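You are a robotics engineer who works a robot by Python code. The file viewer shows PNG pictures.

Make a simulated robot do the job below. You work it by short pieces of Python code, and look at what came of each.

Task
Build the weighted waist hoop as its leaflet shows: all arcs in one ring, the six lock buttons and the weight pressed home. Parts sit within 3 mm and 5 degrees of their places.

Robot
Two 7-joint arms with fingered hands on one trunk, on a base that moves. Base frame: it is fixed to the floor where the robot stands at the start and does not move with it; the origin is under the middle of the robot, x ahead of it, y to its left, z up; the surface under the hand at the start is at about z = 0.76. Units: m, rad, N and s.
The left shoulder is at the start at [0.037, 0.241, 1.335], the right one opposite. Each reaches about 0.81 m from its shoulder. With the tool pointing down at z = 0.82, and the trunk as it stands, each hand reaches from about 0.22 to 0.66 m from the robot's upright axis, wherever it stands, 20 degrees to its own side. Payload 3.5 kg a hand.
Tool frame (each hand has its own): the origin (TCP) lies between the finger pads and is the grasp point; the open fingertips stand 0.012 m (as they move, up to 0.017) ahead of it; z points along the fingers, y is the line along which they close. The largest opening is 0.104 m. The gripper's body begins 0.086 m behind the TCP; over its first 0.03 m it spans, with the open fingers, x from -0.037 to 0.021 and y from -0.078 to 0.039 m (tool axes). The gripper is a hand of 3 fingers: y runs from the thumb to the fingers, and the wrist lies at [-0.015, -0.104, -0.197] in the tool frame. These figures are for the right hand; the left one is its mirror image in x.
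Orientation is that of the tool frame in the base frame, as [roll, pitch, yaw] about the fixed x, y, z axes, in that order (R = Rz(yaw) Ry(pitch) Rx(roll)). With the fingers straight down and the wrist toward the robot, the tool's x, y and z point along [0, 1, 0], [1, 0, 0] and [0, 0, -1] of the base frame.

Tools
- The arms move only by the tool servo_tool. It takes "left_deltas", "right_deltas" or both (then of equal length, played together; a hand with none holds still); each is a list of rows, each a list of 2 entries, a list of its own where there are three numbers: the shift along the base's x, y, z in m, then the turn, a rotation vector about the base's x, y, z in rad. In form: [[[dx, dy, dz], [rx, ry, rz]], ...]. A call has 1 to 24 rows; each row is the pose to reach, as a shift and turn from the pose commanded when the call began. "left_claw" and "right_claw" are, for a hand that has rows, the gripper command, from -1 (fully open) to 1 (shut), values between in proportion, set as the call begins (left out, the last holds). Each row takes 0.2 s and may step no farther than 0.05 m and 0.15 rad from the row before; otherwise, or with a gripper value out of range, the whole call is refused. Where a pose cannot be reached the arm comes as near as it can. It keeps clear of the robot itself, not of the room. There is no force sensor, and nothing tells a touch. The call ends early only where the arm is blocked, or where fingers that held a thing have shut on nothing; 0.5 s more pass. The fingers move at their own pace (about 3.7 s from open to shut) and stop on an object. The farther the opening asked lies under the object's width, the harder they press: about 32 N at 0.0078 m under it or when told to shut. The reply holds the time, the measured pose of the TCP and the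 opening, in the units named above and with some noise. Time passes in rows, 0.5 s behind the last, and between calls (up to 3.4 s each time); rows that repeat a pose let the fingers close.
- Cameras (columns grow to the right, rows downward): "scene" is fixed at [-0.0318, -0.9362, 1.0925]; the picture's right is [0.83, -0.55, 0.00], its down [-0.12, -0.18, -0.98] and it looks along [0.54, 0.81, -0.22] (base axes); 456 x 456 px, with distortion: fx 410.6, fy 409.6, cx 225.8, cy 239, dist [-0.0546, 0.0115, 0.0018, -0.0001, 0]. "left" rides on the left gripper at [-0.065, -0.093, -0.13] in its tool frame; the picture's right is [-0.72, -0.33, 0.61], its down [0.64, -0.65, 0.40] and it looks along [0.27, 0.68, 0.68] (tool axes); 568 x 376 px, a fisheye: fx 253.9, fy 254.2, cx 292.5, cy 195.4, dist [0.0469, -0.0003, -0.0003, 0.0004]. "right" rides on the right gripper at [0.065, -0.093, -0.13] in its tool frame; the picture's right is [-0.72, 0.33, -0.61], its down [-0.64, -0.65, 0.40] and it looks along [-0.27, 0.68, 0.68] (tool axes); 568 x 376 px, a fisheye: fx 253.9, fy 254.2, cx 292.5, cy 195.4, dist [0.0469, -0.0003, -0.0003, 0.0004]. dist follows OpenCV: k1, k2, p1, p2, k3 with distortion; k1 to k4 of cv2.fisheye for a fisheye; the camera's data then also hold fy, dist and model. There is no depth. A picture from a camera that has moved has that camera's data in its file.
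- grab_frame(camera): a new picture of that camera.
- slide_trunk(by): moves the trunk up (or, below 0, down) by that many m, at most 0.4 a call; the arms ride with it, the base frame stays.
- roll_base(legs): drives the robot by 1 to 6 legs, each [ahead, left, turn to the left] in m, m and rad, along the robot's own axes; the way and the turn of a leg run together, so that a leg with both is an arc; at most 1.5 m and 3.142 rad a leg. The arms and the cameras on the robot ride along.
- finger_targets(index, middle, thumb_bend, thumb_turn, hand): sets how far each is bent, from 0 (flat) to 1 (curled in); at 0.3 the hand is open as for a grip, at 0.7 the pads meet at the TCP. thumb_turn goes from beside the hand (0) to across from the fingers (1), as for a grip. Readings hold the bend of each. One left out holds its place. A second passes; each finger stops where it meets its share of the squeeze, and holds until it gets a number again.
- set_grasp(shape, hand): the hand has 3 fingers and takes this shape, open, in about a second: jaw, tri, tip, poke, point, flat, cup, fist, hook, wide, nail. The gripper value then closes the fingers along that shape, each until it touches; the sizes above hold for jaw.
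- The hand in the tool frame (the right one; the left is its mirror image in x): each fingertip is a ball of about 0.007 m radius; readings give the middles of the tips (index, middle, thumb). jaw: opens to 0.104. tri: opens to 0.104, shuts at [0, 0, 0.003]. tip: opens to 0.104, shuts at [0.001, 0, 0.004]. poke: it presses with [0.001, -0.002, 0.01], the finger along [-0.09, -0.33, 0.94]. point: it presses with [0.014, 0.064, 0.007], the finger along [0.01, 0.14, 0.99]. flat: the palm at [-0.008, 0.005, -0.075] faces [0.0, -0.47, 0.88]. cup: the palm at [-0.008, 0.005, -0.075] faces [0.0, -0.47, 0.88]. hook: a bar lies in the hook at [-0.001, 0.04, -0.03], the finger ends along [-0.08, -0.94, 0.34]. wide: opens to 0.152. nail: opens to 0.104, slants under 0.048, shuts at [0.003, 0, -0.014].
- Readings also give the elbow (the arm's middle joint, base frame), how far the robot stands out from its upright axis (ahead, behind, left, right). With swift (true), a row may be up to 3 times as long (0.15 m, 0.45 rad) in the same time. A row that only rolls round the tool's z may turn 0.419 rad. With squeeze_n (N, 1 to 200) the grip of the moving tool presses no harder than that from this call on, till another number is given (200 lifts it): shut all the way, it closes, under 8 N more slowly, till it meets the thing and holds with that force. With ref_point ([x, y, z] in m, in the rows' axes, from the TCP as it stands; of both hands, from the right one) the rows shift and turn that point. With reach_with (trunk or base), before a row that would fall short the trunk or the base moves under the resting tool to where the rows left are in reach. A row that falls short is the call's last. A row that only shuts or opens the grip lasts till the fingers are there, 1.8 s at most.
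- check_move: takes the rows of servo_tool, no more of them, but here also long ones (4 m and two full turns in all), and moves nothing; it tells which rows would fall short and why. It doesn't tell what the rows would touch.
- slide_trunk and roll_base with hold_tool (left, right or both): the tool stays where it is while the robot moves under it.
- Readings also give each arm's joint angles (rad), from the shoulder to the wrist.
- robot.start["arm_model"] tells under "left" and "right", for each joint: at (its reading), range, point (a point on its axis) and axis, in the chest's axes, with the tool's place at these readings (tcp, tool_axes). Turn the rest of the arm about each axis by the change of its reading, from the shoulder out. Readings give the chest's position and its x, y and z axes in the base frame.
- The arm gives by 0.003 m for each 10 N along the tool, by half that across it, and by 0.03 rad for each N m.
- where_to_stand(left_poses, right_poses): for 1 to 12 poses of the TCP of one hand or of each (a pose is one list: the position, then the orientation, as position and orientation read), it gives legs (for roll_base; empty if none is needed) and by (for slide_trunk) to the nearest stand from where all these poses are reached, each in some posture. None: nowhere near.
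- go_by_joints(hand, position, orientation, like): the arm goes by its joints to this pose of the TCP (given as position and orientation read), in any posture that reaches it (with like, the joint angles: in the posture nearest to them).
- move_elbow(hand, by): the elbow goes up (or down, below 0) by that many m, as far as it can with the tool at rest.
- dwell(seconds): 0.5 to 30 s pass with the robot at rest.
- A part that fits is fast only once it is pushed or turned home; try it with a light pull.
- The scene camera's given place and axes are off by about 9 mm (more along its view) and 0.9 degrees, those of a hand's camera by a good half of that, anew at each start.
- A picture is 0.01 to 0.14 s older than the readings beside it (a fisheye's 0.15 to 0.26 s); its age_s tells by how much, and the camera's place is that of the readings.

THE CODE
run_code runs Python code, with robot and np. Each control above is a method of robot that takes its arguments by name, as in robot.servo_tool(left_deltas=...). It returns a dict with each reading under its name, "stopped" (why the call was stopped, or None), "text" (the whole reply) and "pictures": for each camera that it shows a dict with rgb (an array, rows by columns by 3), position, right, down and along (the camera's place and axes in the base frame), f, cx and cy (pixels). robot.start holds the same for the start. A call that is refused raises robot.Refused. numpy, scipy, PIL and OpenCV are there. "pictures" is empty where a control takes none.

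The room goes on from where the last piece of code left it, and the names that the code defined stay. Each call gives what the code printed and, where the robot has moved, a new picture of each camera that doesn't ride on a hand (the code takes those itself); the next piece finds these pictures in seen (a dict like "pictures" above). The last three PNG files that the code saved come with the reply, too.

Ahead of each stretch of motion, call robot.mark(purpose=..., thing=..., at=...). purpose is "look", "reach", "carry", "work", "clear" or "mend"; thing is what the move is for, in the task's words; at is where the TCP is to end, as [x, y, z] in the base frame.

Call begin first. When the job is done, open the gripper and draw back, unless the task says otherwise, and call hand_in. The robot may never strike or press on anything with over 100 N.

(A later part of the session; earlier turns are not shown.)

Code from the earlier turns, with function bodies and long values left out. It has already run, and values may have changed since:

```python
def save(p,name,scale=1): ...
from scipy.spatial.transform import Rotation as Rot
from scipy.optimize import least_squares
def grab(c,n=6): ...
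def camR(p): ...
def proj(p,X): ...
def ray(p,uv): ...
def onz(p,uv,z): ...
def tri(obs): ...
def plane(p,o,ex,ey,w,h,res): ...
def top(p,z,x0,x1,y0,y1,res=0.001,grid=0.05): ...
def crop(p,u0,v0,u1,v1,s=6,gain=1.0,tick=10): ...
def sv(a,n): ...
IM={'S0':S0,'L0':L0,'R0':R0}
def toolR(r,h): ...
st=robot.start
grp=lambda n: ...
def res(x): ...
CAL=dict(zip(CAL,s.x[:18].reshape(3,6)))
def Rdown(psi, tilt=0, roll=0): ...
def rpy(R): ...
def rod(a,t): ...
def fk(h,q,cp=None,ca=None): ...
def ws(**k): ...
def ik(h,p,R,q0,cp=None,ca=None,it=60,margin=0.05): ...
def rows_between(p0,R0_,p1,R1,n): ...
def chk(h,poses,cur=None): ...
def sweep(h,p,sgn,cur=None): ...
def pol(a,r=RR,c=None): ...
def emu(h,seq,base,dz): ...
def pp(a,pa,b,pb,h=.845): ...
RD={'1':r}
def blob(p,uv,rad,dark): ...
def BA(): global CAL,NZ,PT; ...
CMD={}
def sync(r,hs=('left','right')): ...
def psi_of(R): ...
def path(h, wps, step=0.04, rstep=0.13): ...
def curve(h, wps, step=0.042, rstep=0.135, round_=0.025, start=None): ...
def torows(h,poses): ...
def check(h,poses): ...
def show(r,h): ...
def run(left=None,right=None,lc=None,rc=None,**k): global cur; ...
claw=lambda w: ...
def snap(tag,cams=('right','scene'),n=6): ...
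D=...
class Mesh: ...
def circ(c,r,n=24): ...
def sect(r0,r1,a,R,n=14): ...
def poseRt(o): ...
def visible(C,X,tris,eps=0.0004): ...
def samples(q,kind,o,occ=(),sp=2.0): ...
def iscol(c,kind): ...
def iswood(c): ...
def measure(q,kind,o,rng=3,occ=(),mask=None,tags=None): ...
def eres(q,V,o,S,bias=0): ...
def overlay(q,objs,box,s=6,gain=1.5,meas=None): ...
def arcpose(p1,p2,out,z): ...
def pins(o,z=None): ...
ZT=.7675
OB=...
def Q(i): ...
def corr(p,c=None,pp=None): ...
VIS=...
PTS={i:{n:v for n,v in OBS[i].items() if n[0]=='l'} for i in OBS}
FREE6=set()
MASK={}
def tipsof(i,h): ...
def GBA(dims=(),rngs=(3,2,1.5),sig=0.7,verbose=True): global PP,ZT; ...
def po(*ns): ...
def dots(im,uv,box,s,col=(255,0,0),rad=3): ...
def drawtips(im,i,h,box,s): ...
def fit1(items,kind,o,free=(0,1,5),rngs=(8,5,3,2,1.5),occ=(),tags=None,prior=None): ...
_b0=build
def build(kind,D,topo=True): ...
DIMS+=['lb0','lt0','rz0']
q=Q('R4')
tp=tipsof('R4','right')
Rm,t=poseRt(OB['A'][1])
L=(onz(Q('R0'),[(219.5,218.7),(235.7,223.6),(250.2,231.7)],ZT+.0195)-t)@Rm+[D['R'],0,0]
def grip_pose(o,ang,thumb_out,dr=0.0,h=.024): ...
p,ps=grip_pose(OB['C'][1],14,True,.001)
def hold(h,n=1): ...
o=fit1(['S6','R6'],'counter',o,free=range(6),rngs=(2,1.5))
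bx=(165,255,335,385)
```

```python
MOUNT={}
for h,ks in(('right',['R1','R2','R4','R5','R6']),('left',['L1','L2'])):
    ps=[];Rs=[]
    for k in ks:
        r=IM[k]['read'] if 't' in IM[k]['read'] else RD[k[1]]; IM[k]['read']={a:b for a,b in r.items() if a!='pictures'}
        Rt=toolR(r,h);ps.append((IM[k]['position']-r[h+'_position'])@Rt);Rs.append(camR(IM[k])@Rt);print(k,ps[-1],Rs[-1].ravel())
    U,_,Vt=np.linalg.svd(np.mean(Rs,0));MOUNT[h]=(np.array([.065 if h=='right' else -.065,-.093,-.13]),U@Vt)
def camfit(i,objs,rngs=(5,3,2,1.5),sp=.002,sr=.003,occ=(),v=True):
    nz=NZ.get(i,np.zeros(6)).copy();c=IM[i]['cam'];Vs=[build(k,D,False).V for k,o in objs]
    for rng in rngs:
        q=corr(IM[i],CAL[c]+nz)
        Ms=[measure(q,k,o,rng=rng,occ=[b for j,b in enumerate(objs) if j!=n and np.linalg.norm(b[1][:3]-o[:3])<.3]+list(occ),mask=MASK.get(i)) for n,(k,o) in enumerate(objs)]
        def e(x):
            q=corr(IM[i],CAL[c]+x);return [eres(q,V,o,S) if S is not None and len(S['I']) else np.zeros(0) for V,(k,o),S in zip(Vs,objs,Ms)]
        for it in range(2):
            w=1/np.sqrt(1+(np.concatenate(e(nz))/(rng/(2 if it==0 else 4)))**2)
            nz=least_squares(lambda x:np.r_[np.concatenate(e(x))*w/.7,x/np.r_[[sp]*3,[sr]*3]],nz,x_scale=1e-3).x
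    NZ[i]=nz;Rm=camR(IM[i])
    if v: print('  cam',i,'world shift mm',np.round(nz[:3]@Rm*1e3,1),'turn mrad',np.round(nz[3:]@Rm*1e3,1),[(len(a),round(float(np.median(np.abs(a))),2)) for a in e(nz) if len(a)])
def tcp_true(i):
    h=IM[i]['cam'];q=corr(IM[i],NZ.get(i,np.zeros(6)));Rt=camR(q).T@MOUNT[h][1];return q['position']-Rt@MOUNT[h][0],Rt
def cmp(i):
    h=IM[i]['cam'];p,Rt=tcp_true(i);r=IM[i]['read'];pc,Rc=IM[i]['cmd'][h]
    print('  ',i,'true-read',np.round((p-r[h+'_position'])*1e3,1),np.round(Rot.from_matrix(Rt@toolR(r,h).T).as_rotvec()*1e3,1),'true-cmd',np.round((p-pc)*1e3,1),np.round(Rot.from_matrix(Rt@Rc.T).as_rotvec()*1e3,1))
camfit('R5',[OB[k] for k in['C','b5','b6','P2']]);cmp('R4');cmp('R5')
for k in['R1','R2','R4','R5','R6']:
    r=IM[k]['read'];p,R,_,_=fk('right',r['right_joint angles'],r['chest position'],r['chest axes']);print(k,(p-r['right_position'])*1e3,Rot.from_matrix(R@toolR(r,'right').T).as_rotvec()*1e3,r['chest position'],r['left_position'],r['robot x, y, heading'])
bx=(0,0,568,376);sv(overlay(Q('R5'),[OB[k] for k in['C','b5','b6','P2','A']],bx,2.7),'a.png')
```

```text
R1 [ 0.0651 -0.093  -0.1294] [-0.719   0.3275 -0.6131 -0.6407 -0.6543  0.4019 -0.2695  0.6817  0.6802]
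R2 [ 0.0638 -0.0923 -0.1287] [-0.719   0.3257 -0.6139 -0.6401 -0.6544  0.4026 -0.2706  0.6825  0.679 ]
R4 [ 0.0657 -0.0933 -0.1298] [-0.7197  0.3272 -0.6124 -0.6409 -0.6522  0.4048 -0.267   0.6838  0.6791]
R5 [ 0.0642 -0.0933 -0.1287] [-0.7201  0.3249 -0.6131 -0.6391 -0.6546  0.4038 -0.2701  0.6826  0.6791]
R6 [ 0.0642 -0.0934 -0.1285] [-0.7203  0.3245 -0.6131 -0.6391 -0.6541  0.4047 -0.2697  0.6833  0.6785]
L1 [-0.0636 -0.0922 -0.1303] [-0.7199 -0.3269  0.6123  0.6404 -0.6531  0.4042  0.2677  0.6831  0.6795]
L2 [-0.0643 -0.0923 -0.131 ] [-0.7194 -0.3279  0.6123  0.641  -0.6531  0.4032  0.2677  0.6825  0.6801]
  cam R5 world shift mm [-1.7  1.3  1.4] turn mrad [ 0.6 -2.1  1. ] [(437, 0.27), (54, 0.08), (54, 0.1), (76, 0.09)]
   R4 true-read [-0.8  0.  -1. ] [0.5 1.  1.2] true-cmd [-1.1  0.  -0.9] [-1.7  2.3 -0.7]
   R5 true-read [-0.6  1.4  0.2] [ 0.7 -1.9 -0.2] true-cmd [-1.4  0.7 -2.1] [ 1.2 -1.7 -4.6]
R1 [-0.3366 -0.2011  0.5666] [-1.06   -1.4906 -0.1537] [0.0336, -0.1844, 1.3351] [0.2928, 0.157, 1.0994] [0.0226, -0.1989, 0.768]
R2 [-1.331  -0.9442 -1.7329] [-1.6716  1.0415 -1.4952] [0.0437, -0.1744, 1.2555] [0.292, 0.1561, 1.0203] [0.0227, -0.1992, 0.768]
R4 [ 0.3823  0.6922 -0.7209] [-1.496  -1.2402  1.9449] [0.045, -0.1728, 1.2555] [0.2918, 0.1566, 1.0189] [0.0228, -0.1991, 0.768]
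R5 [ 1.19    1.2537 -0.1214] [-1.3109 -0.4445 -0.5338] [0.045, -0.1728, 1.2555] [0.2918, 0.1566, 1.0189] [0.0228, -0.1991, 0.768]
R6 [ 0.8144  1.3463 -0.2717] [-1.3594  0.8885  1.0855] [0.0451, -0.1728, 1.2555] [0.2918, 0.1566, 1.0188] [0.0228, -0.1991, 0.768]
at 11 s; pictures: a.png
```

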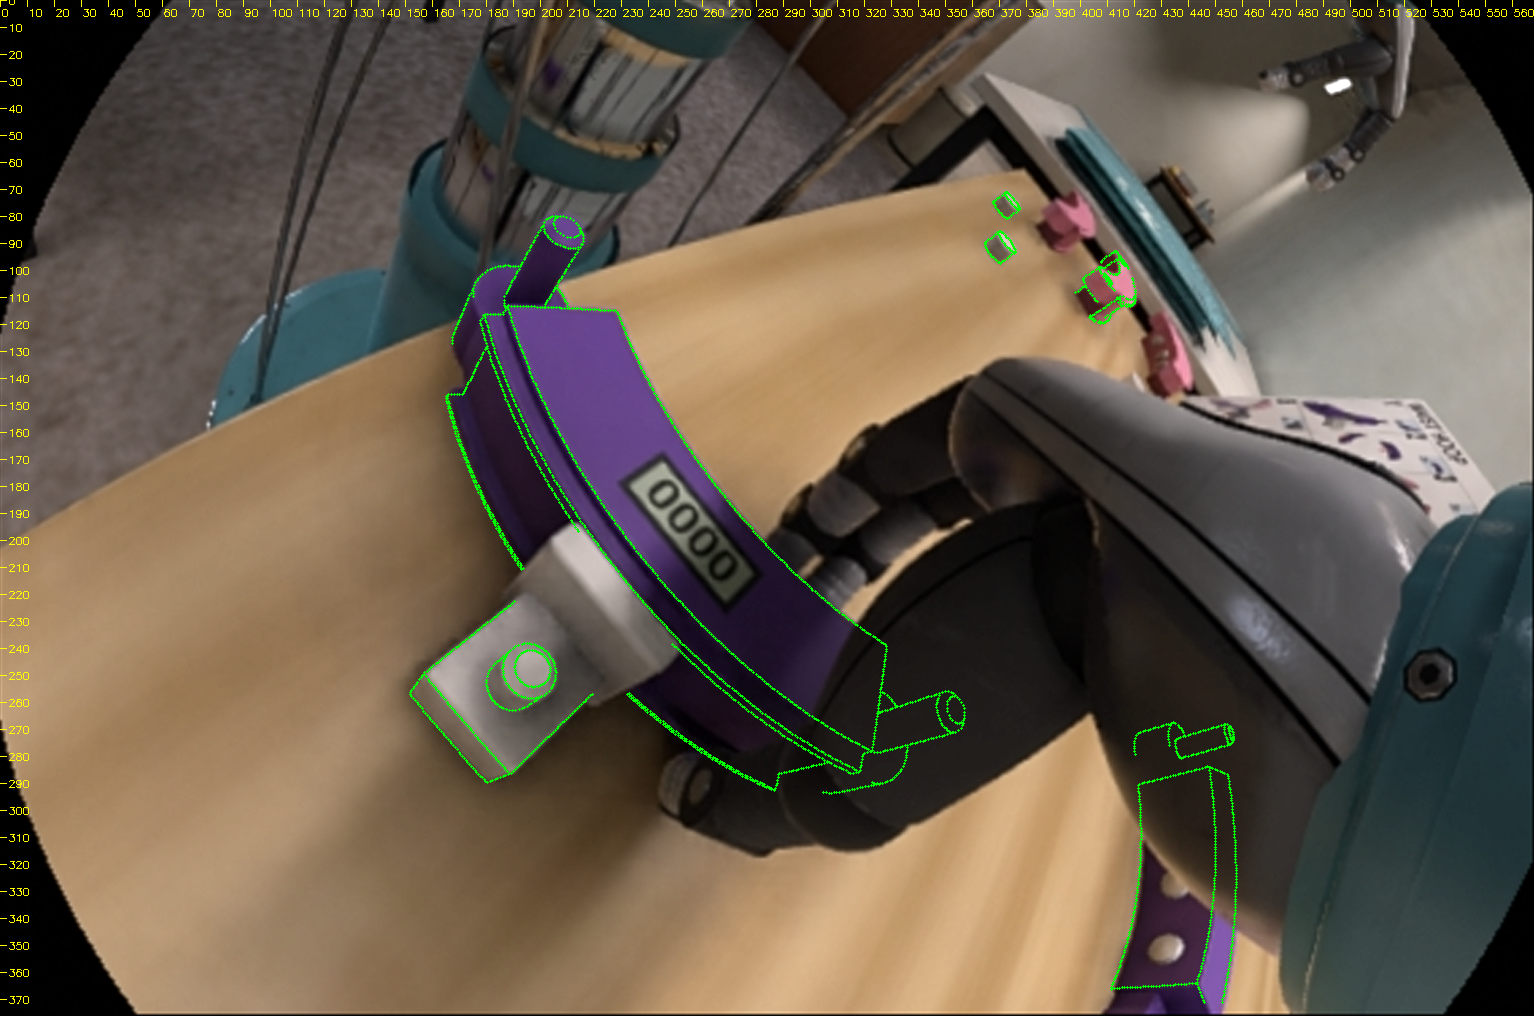

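```python
def fuse(q):
    h=q['cam']
    if h=='scene' or q.get('fused'): return
    r=q['read'] if 't' in q['read'] else st
    Rt=toolR(r,h);p=np.array(r[h+'_position'])+Rt@MOUNT[h][0];Rm=MOUNT[h][1]@Rt.T
    q['raw']=(q['position'],camR(q));q['position']=(q['position']+p)/2;U,_,Vt=np.linalg.svd(Rm+camR(q));q['right'],q['down'],q['along']=U@Vt;q['fused']=True
for k in IM: fuse(IM[k])
_snap=snap
def snap(tag,cams=('right','scene'),n=6):
    _snap(tag,cams,n)
    for c in cams: fuse(IM[c[0].upper()+tag]); NZ.pop(c[0].upper()+tag,None)
def curve(h,wps,step=0.042,rstep=0.135,round_=0.025,start=None,head=(.5,),tail=(.55,.2)):
    p0,R0_=start or CMD[h]; ps0=psi_of(R0_); W=np.array([list(w)+[0]*(6-len(w)) for w in wps],float)
    ps0+=360*np.round((W[0,3]-ps0)/360)
    e=Rot.from_matrix(Rot.from_euler('z',-ps0,degrees=True).as_matrix()@R0_@Rdown(0).T).as_euler('xyz',degrees=True)
    W=np.vstack([np.r_[p0,ps0,-e[1],e[0]],W])
    sc=np.r_[[1/step]*3,[np.radians(1)/rstep]*3]
    ln=lambda d: np.maximum(np.linalg.norm((d*sc)[...,:3],axis=-1),np.linalg.norm((d*sc)[...,3:],axis=-1))
    pts=[W[0]];rr=np.broadcast_to(round_,len(W)-2) if len(W)>2 else []
    for i in range(1,len(W)-1):
        a,b=W[i-1]-W[i],W[i+1]-W[i]
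        fa=min(.5 if i>1 else .7,rr[i-1]/step/max(ln(a),1e-9));fb=min(.5 if i<len(W)-2 else .7,rr[i-1]/step/max(ln(b),1e-9))
        for t in np.linspace(0,1,12): pts.append(W[i]+a*fa*(1-t)**2+b*fb*t**2)
    pts.append(W[-1]);pts=np.array(pts);S=np.r_[0,np.cumsum(ln(np.diff(pts,axis=0))+1e-9)]
    v=np.r_[head,np.ones(max(0,int(np.ceil(S[-1]-sum(head)-sum(tail))))),tail]
    s=np.cumsum(v)/v.sum()*S[-1]
    Qq=np.array([np.interp(s,S,pts[:,j]) for j in range(6)]).T
    return [(q[:3],Rdown(*q[3:])) for q in Qq]
def ringpose(ang): return np.r_[pol(ang,D['R']),ZT,0,0,np.radians(ang)]
def moved(h,o_now,o_goal):
    # commanded pose that takes the held part from o_now to o_goal (yaw and shift only)
    dy=(o_goal[5]-o_now[5]+np.pi)%(2*np.pi)-np.pi;Rz=Rot.from_euler('z',dy).as_matrix()
    return o_goal[:3]+Rz@(CMD[h][0]-o_now[:3]),psi_of(CMD[h][1])+np.degrees(dy)
o=fit1(['R6'],'counter',OB['C'][1])
p,ps=moved('right',o,ringpose(-100));p0=CMD['right'][0];print(p,ps)
robot.mark(purpose='carry',thing='purple arc with the counter',at=list(map(float,p)))
run(right=curve('right',[(p0[0],p0[1],p0[2]+.018,psi_of(CMD['right'][1])),(p[0],p[1],p[2]+.018,ps),(*p,ps)],step=.025,round_=.012))
snap('7')
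o=fit1(['R7'],'counter',ringpose(-100));o=fit1(['S7'],'counter',o,rngs=(3,2,1.5));o=fit1(['S7'],'counter',o,free=range(6),rngs=(2,1.5));o=fit1(['R7'],'counter',o,free=range(6),rngs=(5,3,2,1.5))
bx=(0,0,568,376);sv(overlay(Q('R7'),[('counter',o)],bx,2.4),'a.png')
bx=(165,255,335,385);sv(overlay(Q('S7'),[('counter',o)],bx,7),'b.png')
```

```text
fit counter [('R6', 430, 0.27)] [ 0.326  -0.4142  0.7612] [  0.     0.   -84.36]
[ 0.4095 -0.3644  0.7852] 96.53561500844285
t 12.4 right [0.41, -0.3634, 0.7836] psi 96.79 err mm [ 0.5  1.  -1.6] mrad [-1.7  0.8  4.5] w 0.0242 stopped None
   tips [[0.0075, 0.0175, 0.0042], [-0.0115, 0.0203, 0.0044], [0.0002, -0.022, 0.0031]] q [-0.726, 0.358, 0.637, 1.972, 1.335, -1.288, -1.454] elbow [0.1796, -0.5484, 1.0475]
   NOTE ["right joints allow a turn about the tool's z of: [0.873, -3.316]"]
  fit counter [('R7', 457, 0.4)] [ 0.3747 -0.3653  0.7612] [  0.     0.   -98.65]
  fit counter [('S7', 177, 0.13)] [ 0.3746 -0.362   0.7612] [  0.     0.   -97.58]
  fit counter [('S7', 179, 0.12)] [ 0.3739 -0.3649  0.7628] [  1.15  -0.38 -98.95]
  fit counter [('R7', 473, 0.14)] [ 0.3756 -0.3647  0.7612] [  1.79   1.04 -98.95]
at 12 s; pictures: scene, a.png, b.png
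```

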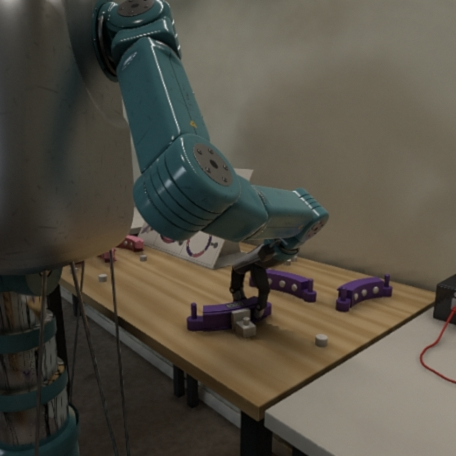

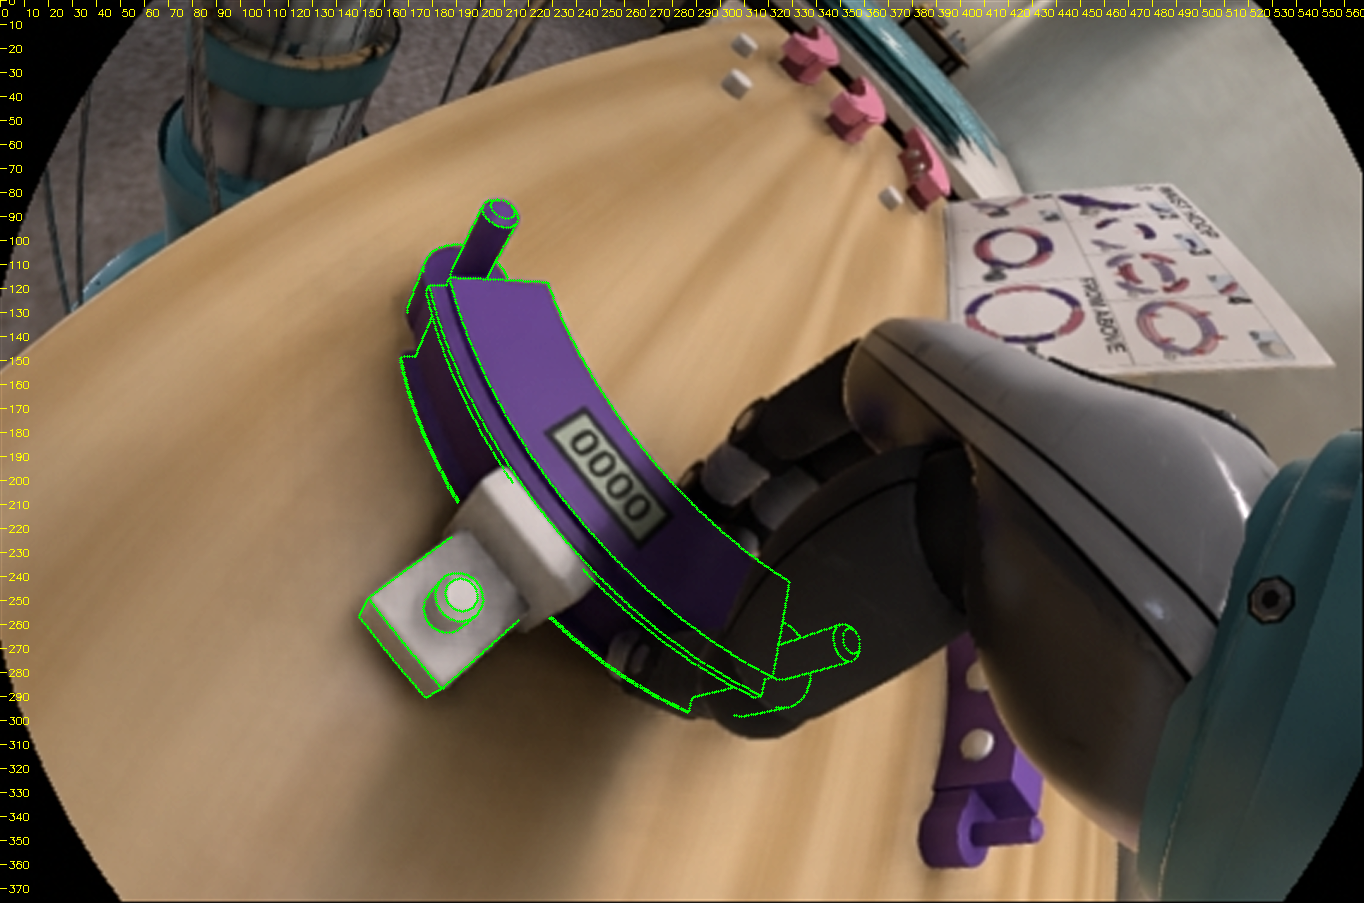

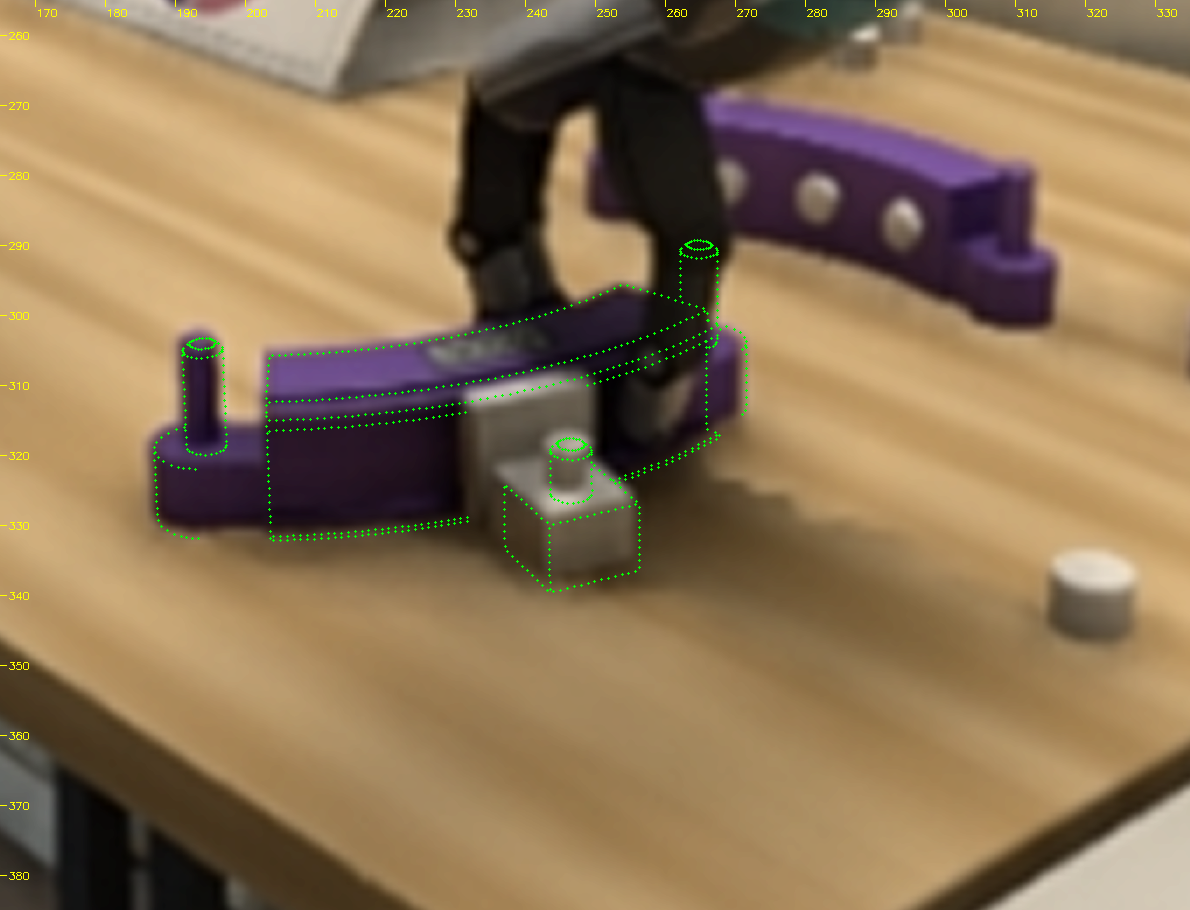

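```python
p0=CMD['right'][0].copy();ps0=psi_of(CMD['right'][1])
robot.mark(purpose='clear',thing='purple arc with the counter',at=[float(p0[0]),float(p0[1]),.84])
run(right=[(p0-[0,0,.001],CMD['right'][1])],rc=claw(.054))
snap('8')
p,ps=grip_pose(OB['A'][1],0,False,0,.026);print(p,ps)
robot.mark(purpose='reach',thing='purple arc',at=list(map(float,p)))
run(right=curve('right',[(p0[0],p0[1],.85,ps0),((p0[0]+p[0])/2,(p0[1]+p[1])/2,.855,(ps0+ps)/2),(p[0],p[1],.835,ps)],round_=.02))
snap('9')
o=fit1(['R8'],'counter',ringpose(-99));o=fit1(['S8'],'counter',o,rngs=(3,2,1.5));o=fit1(['S9'],'counter',o,rngs=(3,2,1.5))
OB['C1']=('counter',o)
fit1(['R9'],*OB['A']);fit1(['S9'],*OB['A'],rngs=(2,1.5))
bx=(0,0,568,376);sv(drawtips(overlay(Q('R9'),[OB['A'],OB['B'],OB['b2'],OB['b3']],bx,2.4),'R9','right',bx,2.4),'a.png')
```

```text
t 13.1 right [0.4102, -0.3644, 0.7835] psi 96.79 err mm [ 0.7  0.  -0.7] mrad [-1.7  0.8  4.5] w 0.0286 stopped None
   tips [[0.0069, 0.0201, 0.0036], [-0.011, 0.0225, 0.0031], [-0.0001, -0.0243, 0.0032]] q [-0.726, 0.356, 0.635, 1.969, 1.335, -1.286, -1.459] elbow [0.1777, -0.5468, 1.0478]
   NOTE ["right joints allow a turn about the tool's z of: [0.873, -3.316]"]
[ 0.581  -0.2737  0.7872] 16.398759803618653
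t 16.8 right [0.5812, -0.273, 0.8336] psi 16.28 err mm [ 0.2  0.7 -1.4] mrad [ 0.1  6.9 -2. ] w 0.0532 stopped None
   tips [[0.0057, 0.0338, 0.0039], [-0.0106, 0.0346, 0.0031], [0.0002, -0.0349, 0.0033]] q [-0.211, 0.239, 0.469, 2.086, 0.239, -1.262, 0.202] elbow [0.2396, -0.436, 0.9672]
   NOTE ["right joints allow a turn about the tool's z of: [0.873, -3.84]"]
  fit counter [('R8', 505, 0.24)] [ 0.3749 -0.366   0.7612] [  0.     0.   -99.09]
  fit counter [('S8', 169, 0.12)] [ 0.3731 -0.3652  0.7612] [  0.     0.   -98.74]
  fit counter [('S9', 230, 0.1)] [ 0.3731 -0.3654  0.7612] [  0.     0.   -98.93]
  fit purple [('R9', 357, 0.13)] [ 0.5818 -0.2722  0.7612] [ 0.    0.   15.99]
  fit purple [('S9', 142, 0.11)] [ 0.5811 -0.2739  0.7612] [ 0.    0.   16.17]
at 17 s; pictures: scene, a.png
```

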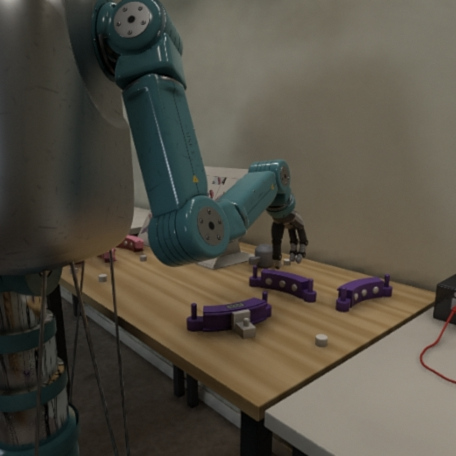

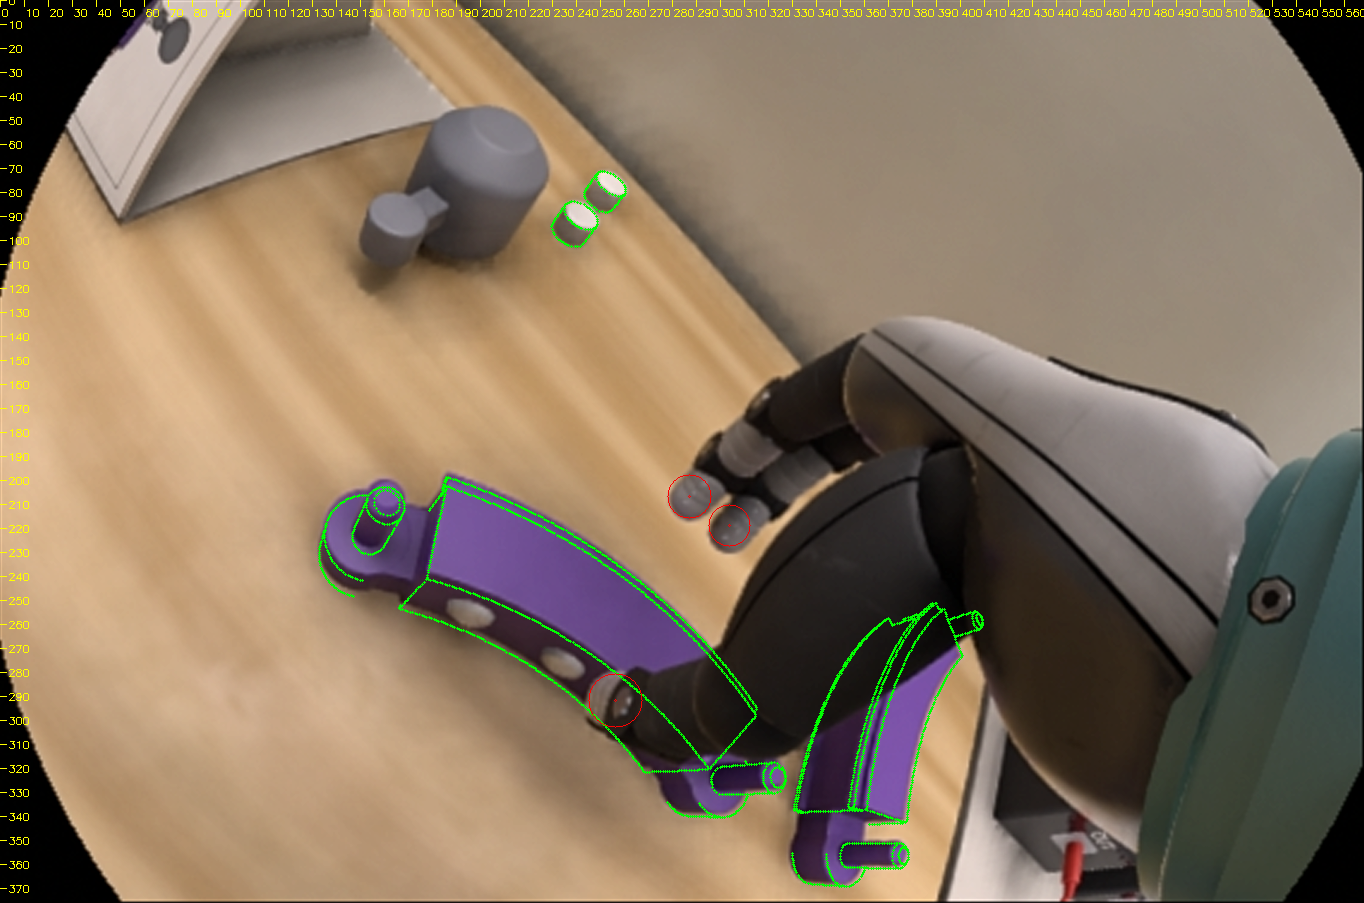

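```python
OB['P3']=('pink',fit1(['L1','L2','R4','S0'],'pink',arcpose((.2245,.1915),onz(Q('L2'),(275,312),ZT+D['H']),10,ZT),rngs=(3,2,1.5)))
sk,_=tri([(Q('R9'),np.array([396,214])/2.4),(Q('L0'),np.array([426,161.3])),(Q('R0'),np.array([184.6,151.6]))]);print(sk,_)
wt,_=tri([(Q('R9'),np.array([497,130])/2.4),(Q('L0'),np.array([401.7,144])),(Q('S0'),np.array([264.3,244.7]))]);print(wt,_)
D.update(wH=wt[2]-ZT,s1=sk[2]-ZT,wd=np.linalg.norm((wt-sk)[:2]),wr=.025,wh=.05,wr2=.013)
OB['W']=('weight',np.r_[wt[:2],ZT,0,0,np.arctan2(*(wt-sk)[1::-1])])
VIS['R5']=['C','b5','b6','P2','P3'];VIS['R9']=['A','B','b2','b3','W'];VIS['S9']=['C1']
for i in['L1','L2','R4','S0']: VIS[i].append('P3')
for i in['L0','R0','S0']: VIS[i].append('W')
OB['C7']=('counter',fit1(['R7'],'counter',ringpose(-99),free=range(6)));FREE6.add('C7');VIS['R7']=['C7','b4','b5','b6','P1','P2','P3'];VIS['S7']=['C7']
PTS['R9']=dict(lBR=(121/2.4,224/2.4))
DIMS+=['wr','wh','wH','wr2','wd','sr','s0','s1']
GBA(DIMS,(4,3,2,1.5));po('A','B','C1','C7','W')
for k in['R4','R5','R7','R9']:cmp(k)
sv(overlay(Q('R9'),[OB['W'],OB['b2'],OB['b3']],(140,30,280,130),8),'a.png')
sv(overlay(Q('R9'),[OB['A'],OB['B']],(120,190,410,376),5),'b.png')
sv(overlay(Q('R7'),[OB['C7']],(140,70,340,310),5,2.2),'c.png')
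```

```text
fit pink [('L1', 125, 0.14), ('L2', 130, 0.15), ('R4', 79, 0.1), ('S0', 53, 0.12)] [0.2358 0.2684 0.7612] [0.   0.   8.49]
[ 0.6079 -0.1115  0.7984] [array([-0.7,  0.3]), array([-0.1, -0.1]), array([ 0.2, -0.1])]
[ 0.658  -0.0981  0.8225] [array([ 1.4, -0.4]), array([0.2, 0.3]), array([-0.2,  0.1])]
  fit counter [('R7', 473, 0.14)] [ 0.3756 -0.3647  0.7612] [  1.79   1.04 -98.95]
ZT 0.7604 +-0.0007 pp [-0.6627 -0.4231] {'scene': -0.11, 'left': -0.0, 'right': -0.02}
scene [  3.613    0.7418 -17.1601  -9.957   -1.2859  -3.4966] [1.5411 0.8294 1.4571 1.0004 1.9271 0.68  ]
left [  2.4065   0.3619  -2.4518  -3.9494  -1.3282 -17.3806] [1.026  0.9417 0.9296 2.0648 1.8195 1.5431]
right [ 5.6683 -0.6213  3.6247 -1.6278 -0.4248  3.9601] [0.5168 0.491  0.6959 1.6344 1.4646 1.3319]
{'R': 149.75, 'wi': 14.79, 'wo': 14.54, 'H': 39.4, 'a': 61.5, 'lo': 4.45, 'lt1': 35.98, 'lb1': 3.44, 'rl': 13.81, 'hl': 19.89, 'rp': 5.36, 'hp': 49.62, 'ch': 1.9, 'rh': 6.03, 'rb': 10.08, 'hb': 14.17, 'rx': 194.65, 'rs': 12.77, 'rz': 18.57, 'rpz': 32.25, 'lb0': 3.39, 'lt0': 35.98, 'rz0': 0.4, 'wr': 27.71, 'wh': 49.22, 'wH': 61.46, 'wr2': 15.34, 'wd': 51.81, 'sr': 11.69, 's0': 18.99, 's1': 36.51}
{('S0', 'A'): (160, 0.06), ('S0', 'B'): (153, 0.06), ('S0', 'C0'): (234, 0.09), ('S0', 'P1'): (46, 0.06), ('S0', 'P2'): (58, 0.1), ('S0', 'b1'): (55, 0.09), ('S0', 'b2'): (52, 0.05), ('S0', 'b3'): (42, 0.09), ('S0', 'b4'): (51, 0.08), ('S0', 'b5'): (53, 0.07), ('S0', 'P3'): (61, 0.09), ('S0', 'W'): (106, 0.07), ('L0', 'A'): (217, 0.07), ('L0', 'B'): (192, 0.07), ('L0', 'P1'): (115, 0.07), ('L0', 'b3'): (50, 0.09), ('L0', 'b4'): (38, 0.08), ('L0', 'W'): (122, 0.1), ('R0', 'A'): (250, 0.08), ('R0', 'B'): (123, 0.11), ('R0', 'C0'): (157, 0.09), ('R0', 'b1'): (49, 0.09), ('R0', 'b2'): (43, 0.09), ('R0',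 'b3'): (51, 0.05), ('R0', 'b4'): (48, 0.11), ('R0', 'W'): (134, 0.11), ('R2', 'P1'): (184, 0.09), ('R2', 'P2'): (215, 0.15), ('R2', 'b4'): (50, 0.07), ('R2', 'b5'): (34, 0.15), ('R2', 'A'): (110, 0.1), ('L2', 'P1'): (190, 0.09), ('L2', 'P2'): (212, 0.1), ('L2', 'b4'): (45, 0.07), ('L2', 'b5'): (40, 0.09), ('L2', 'b6'): (40, 0.06), ('L2', 'b3'): (51, 0.04), ('L2', 'P3'): (130, 0.15), ('R1', 'P1'): (178, 0.09), ('R1', 'P2'): (199, 0.14), ('R1', 'b4'): (45, 0.07), ('R1', 'b5'): (42, 0.1), ('L1', 'P1'): (153, 0.08), ('L1', 'P2'): (199, 0.09), ('L1', 'b4'): (37, 0.06), ('L1', 'b5'): (42, 0.1), ('L1', 'P3'): (132, 0.15), ('R4', 'C'): (622, 0.12), ('R4', 'A'): (148, 0.11), ('R4', 'b5'): (54, 0.06), ('R4', 'b6'): (54, 0.08), ('R4', 'P2'): (88, 0.1), ('R4', 'P3'): (89, 0.1), ('S4', 'C'): (271, 0.13), ('R5', 'C'): (375, 0.15), ('R5', 'b5'): (54, 0.1), ('R5', 'b6'): (54, 0.08), ('R5', 'P2'): (83, 0.11), ('R5', 'P3'): (69, 0.05), ('R9', 'A'): (419, 0.07), ('R9', 'B'): (206, 0.07), ('R9', 'b2'): (54, 0.13), ('R9', 'b3'): (49, 0.08), ('R9', 'W'): (168, 0.15), ('S9', 'C1'): (235, 0.09), ('R7', 'C7'): (420, 0.09), ('R7', 'b4'): (53, 0.13), ('R7', 'b5'): (56, 0.1), ('R7', 'b6'): (54, 0.1), ('R7', 'P1'): (50, 0.06), ('R7', 'P2'): (84, 0.12), ('R7', 'P3'): (63, 0.11), ('S7', 'C7'): (173, 0.09)}
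{'L0': [-0.5, 0.3, -0.2, 0.2, -0.4, 0.5], 'R0': [0.3, -0.2, -0.0, -0.1, 0.3, 0.8], 'R2': [-0.4, -0.4, 0.3, 0.1, -0.6, 0.0], 'L2': [0.1, -0.4, 0.7, 0.3, -0.2, -0.3], 'R1': [0.4, 0.2, -0.4, -0.1, -0.0, 0.2], 'L1': [0.5, 0.0, -0.5, -0.6, 0.5, -0.8], 'R4': [-0.8, 0.7, 0.5, -1.3, 0.2, 0.2], 'R5': [0.1, -0.4, 0.4, -0.3, 0.2, 0.1], 'R9': [0.1, 0.6, -0.2, 0.9, -0.5, -1.7], 'R7': [0.6, -0.6, -0.5, 0.7, 0.5, 0.6]}
A [ 0.5825 -0.2727  0.7604] [ 0.    0.   16.37]
B [ 0.6779 -0.404   0.7604] [ 0.    0.   91.08]
C1 [ 0.3738 -0.3656  0.7604] [  0.     0.   -98.85]
C7 [ 0.3754 -0.364   0.7621] [  1.69   0.63 -98.73]
W [ 0.6604 -0.0964  0.7604] [ 0.    0.   15.16]
   R4 true-read [-0.1 -0.7 -1.3] [-0.5  0.   0.1] true-cmd [-0.4 -0.7 -1.2] [-2.7  1.3 -1.8]
   R5 true-read [ 0.3  0.5 -0.6] [ 0.  -0.1 -0.9] true-cmd [-0.6 -0.3 -2.9] [ 0.6  0.2 -5.3]
   R7 true-read [-0.3  0.3  0.9] [1.7 0.8 0.7] true-cmd [ 0.2  1.3 -0.7] [0.  1.6 5.3]
   R9 true-read [ 0.1 -0.7 -0.3] [-0.4 -1.1  3.1] true-cmd [ 0.2 -0.  -1.7] [-0.4  5.8  1.1]
at 17 s; pictures: a.png, b.png, c.png
```

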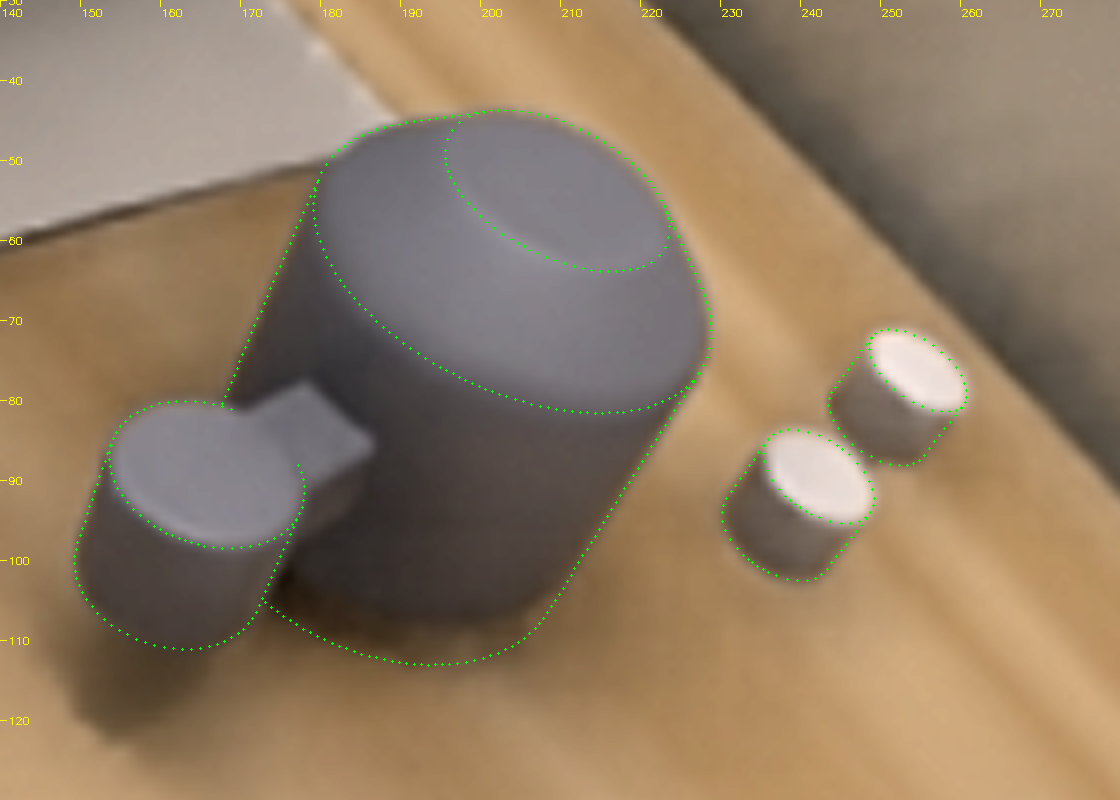

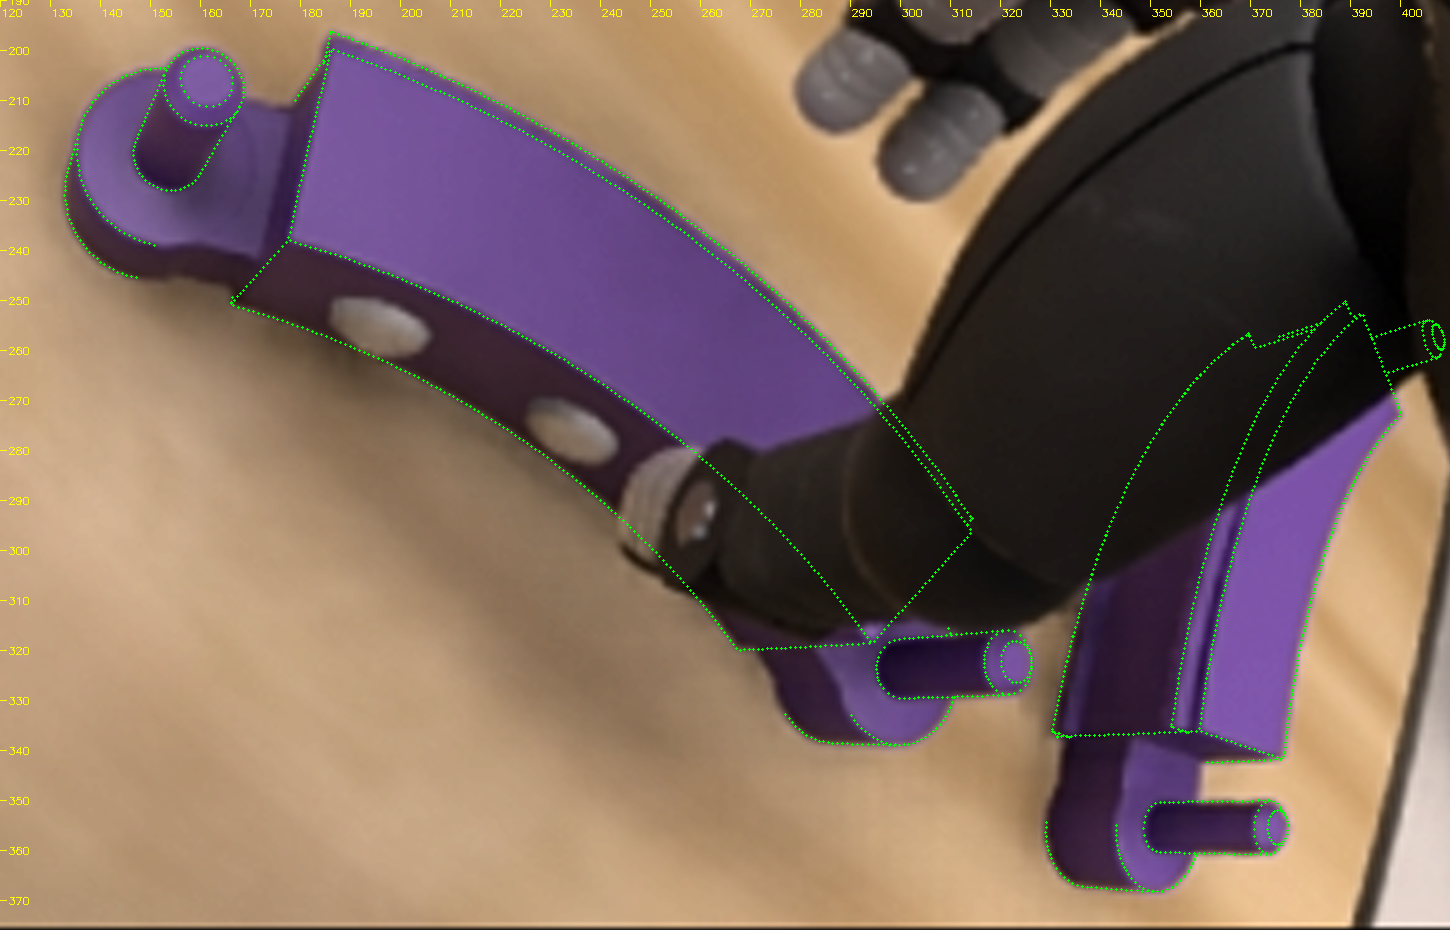

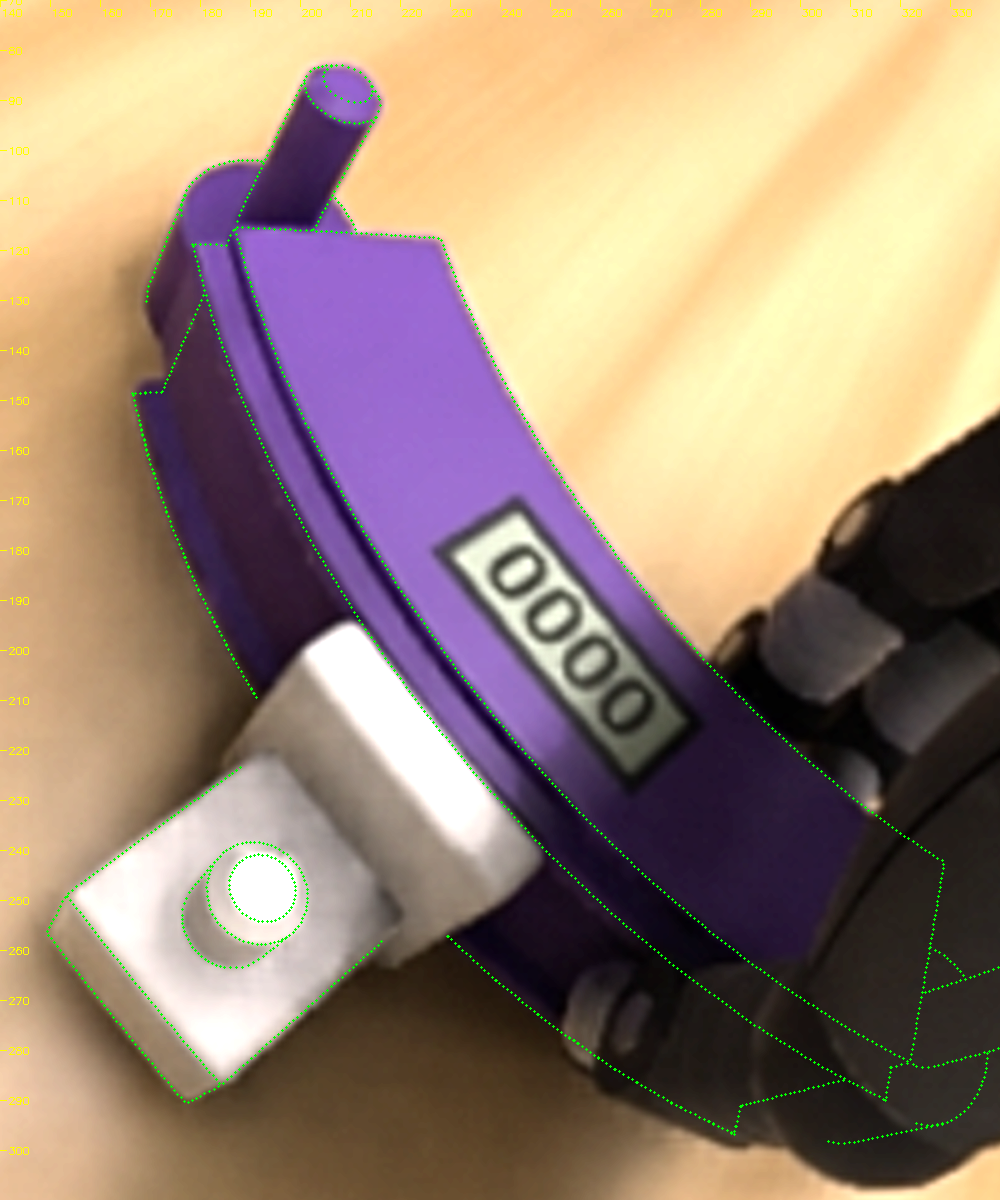

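```python
D.update(lt0=D['lt1']-.0003,lb0=D['lb1']-.0003,wb=.009,wr0=.018);DIMS=[d for d in DIMS if d not in('lt0','lb0','lb1','lt1')]+['wb']
_b1=build
def build(kind,D,topo=True):
    if kind!='weight': return _b1(kind,D,topo)
    m=Mesh();k=dict(topo=topo)
    m.prism(circ((0,0),D['wr0'],40),0,D['wb'],circ((0,0),D['wr'],40),tag='x',**k)
    m.prism(circ((0,0),D['wr'],40),D['wb'],D['wh'],tag='w',**k); m.prism(circ((0,0),D['wr'],40),D['wh'],D['wH'],circ((0,0),D['wr2'],40),bot=False,tag='wtop',**k)
    m.prism(circ((-D['wd'],0),D['sr'],32),D['s0'],D['s1'],tag='sock',**k)
    m.prism([[-D['wd'],-.006],[0,-.006],[0,.006],[-D['wd'],.006]],D['s1']-.009,D['s1']+.0005,tag='x',**k)
    m.V=np.vstack(m.V);m.T=np.array(m.T);return m
CMD['right'][0]=CMD['right'][0]-[0,0,.0015]
p,ps=grip_pose(OB['A'][1],0,False,0,.026);print(p,ps)
run(right=curve('right',[(*p,ps)],step=.03))
run(right=hold('right'),rc=1,squeeze_n=22)
snap('10')
o=fit1(['R10'],*OB['A']);o2=fit1(['S10'],'purple',o,rngs=(2,1.5));o=fit1(['R10'],'purple',o,free=range(6),rngs=(3,2,1.5))
bx=(100,20,420,340);sv(drawtips(overlay(Q('R10'),[('purple',o)],bx,3.5),'R10','right',bx,3.5),'a.png')
```

```text
[ 0.5825 -0.2727  0.7864] 16.367409565081644
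t 18.1 right [0.5827, -0.2703, 0.7866] psi 16.40 err mm [0.2 2.4 0.2] mrad [0.1 6.9 0.5] w 0.0532 stopped None
   tips [[0.0057, 0.0338, 0.0039], [-0.0106, 0.0346, 0.0031], [0.0002, -0.0349, 0.0033]] q [-0.227, 0.229, 0.415, 1.943, 0.206, -1.093, 0.215] elbow [0.234, -0.4364, 0.9676]
   NOTE ["right joints allow a turn about the tool's z of: [0.524, -3.665]"]
t 19.9 right [0.5825, -0.2706, 0.7869] psi 16.40 err mm [0.  2.1 0.5] mrad [0.1 6.9 0.5] w 0.0254 stopped None
   tips [[0.0056, 0.0182, 0.004], [-0.0119, 0.0186, 0.0028], [-0.0004, -0.0243, 0.003]] q [-0.227, 0.229, 0.417, 1.943, 0.206, -1.094, 0.215] elbow [0.2345, -0.4345, 0.9699]
   NOTE ["right joints allow a turn about the tool's z of: [0.524, -3.665]"]
  fit purple [('R10', 403, 0.29)] [ 0.5839 -0.2728  0.7604] [ 0.   0.  17.2]
  fit purple [('S10', 129, 0.15)] [ 0.5825 -0.2734  0.7604] [ 0.    0.   17.17]
  fit purple [('R10', 406, 0.12)] [ 0.5833 -0.2728  0.7617] [ 0.18 -0.05 17.44]
at 20 s; pictures: scene, a.png
```

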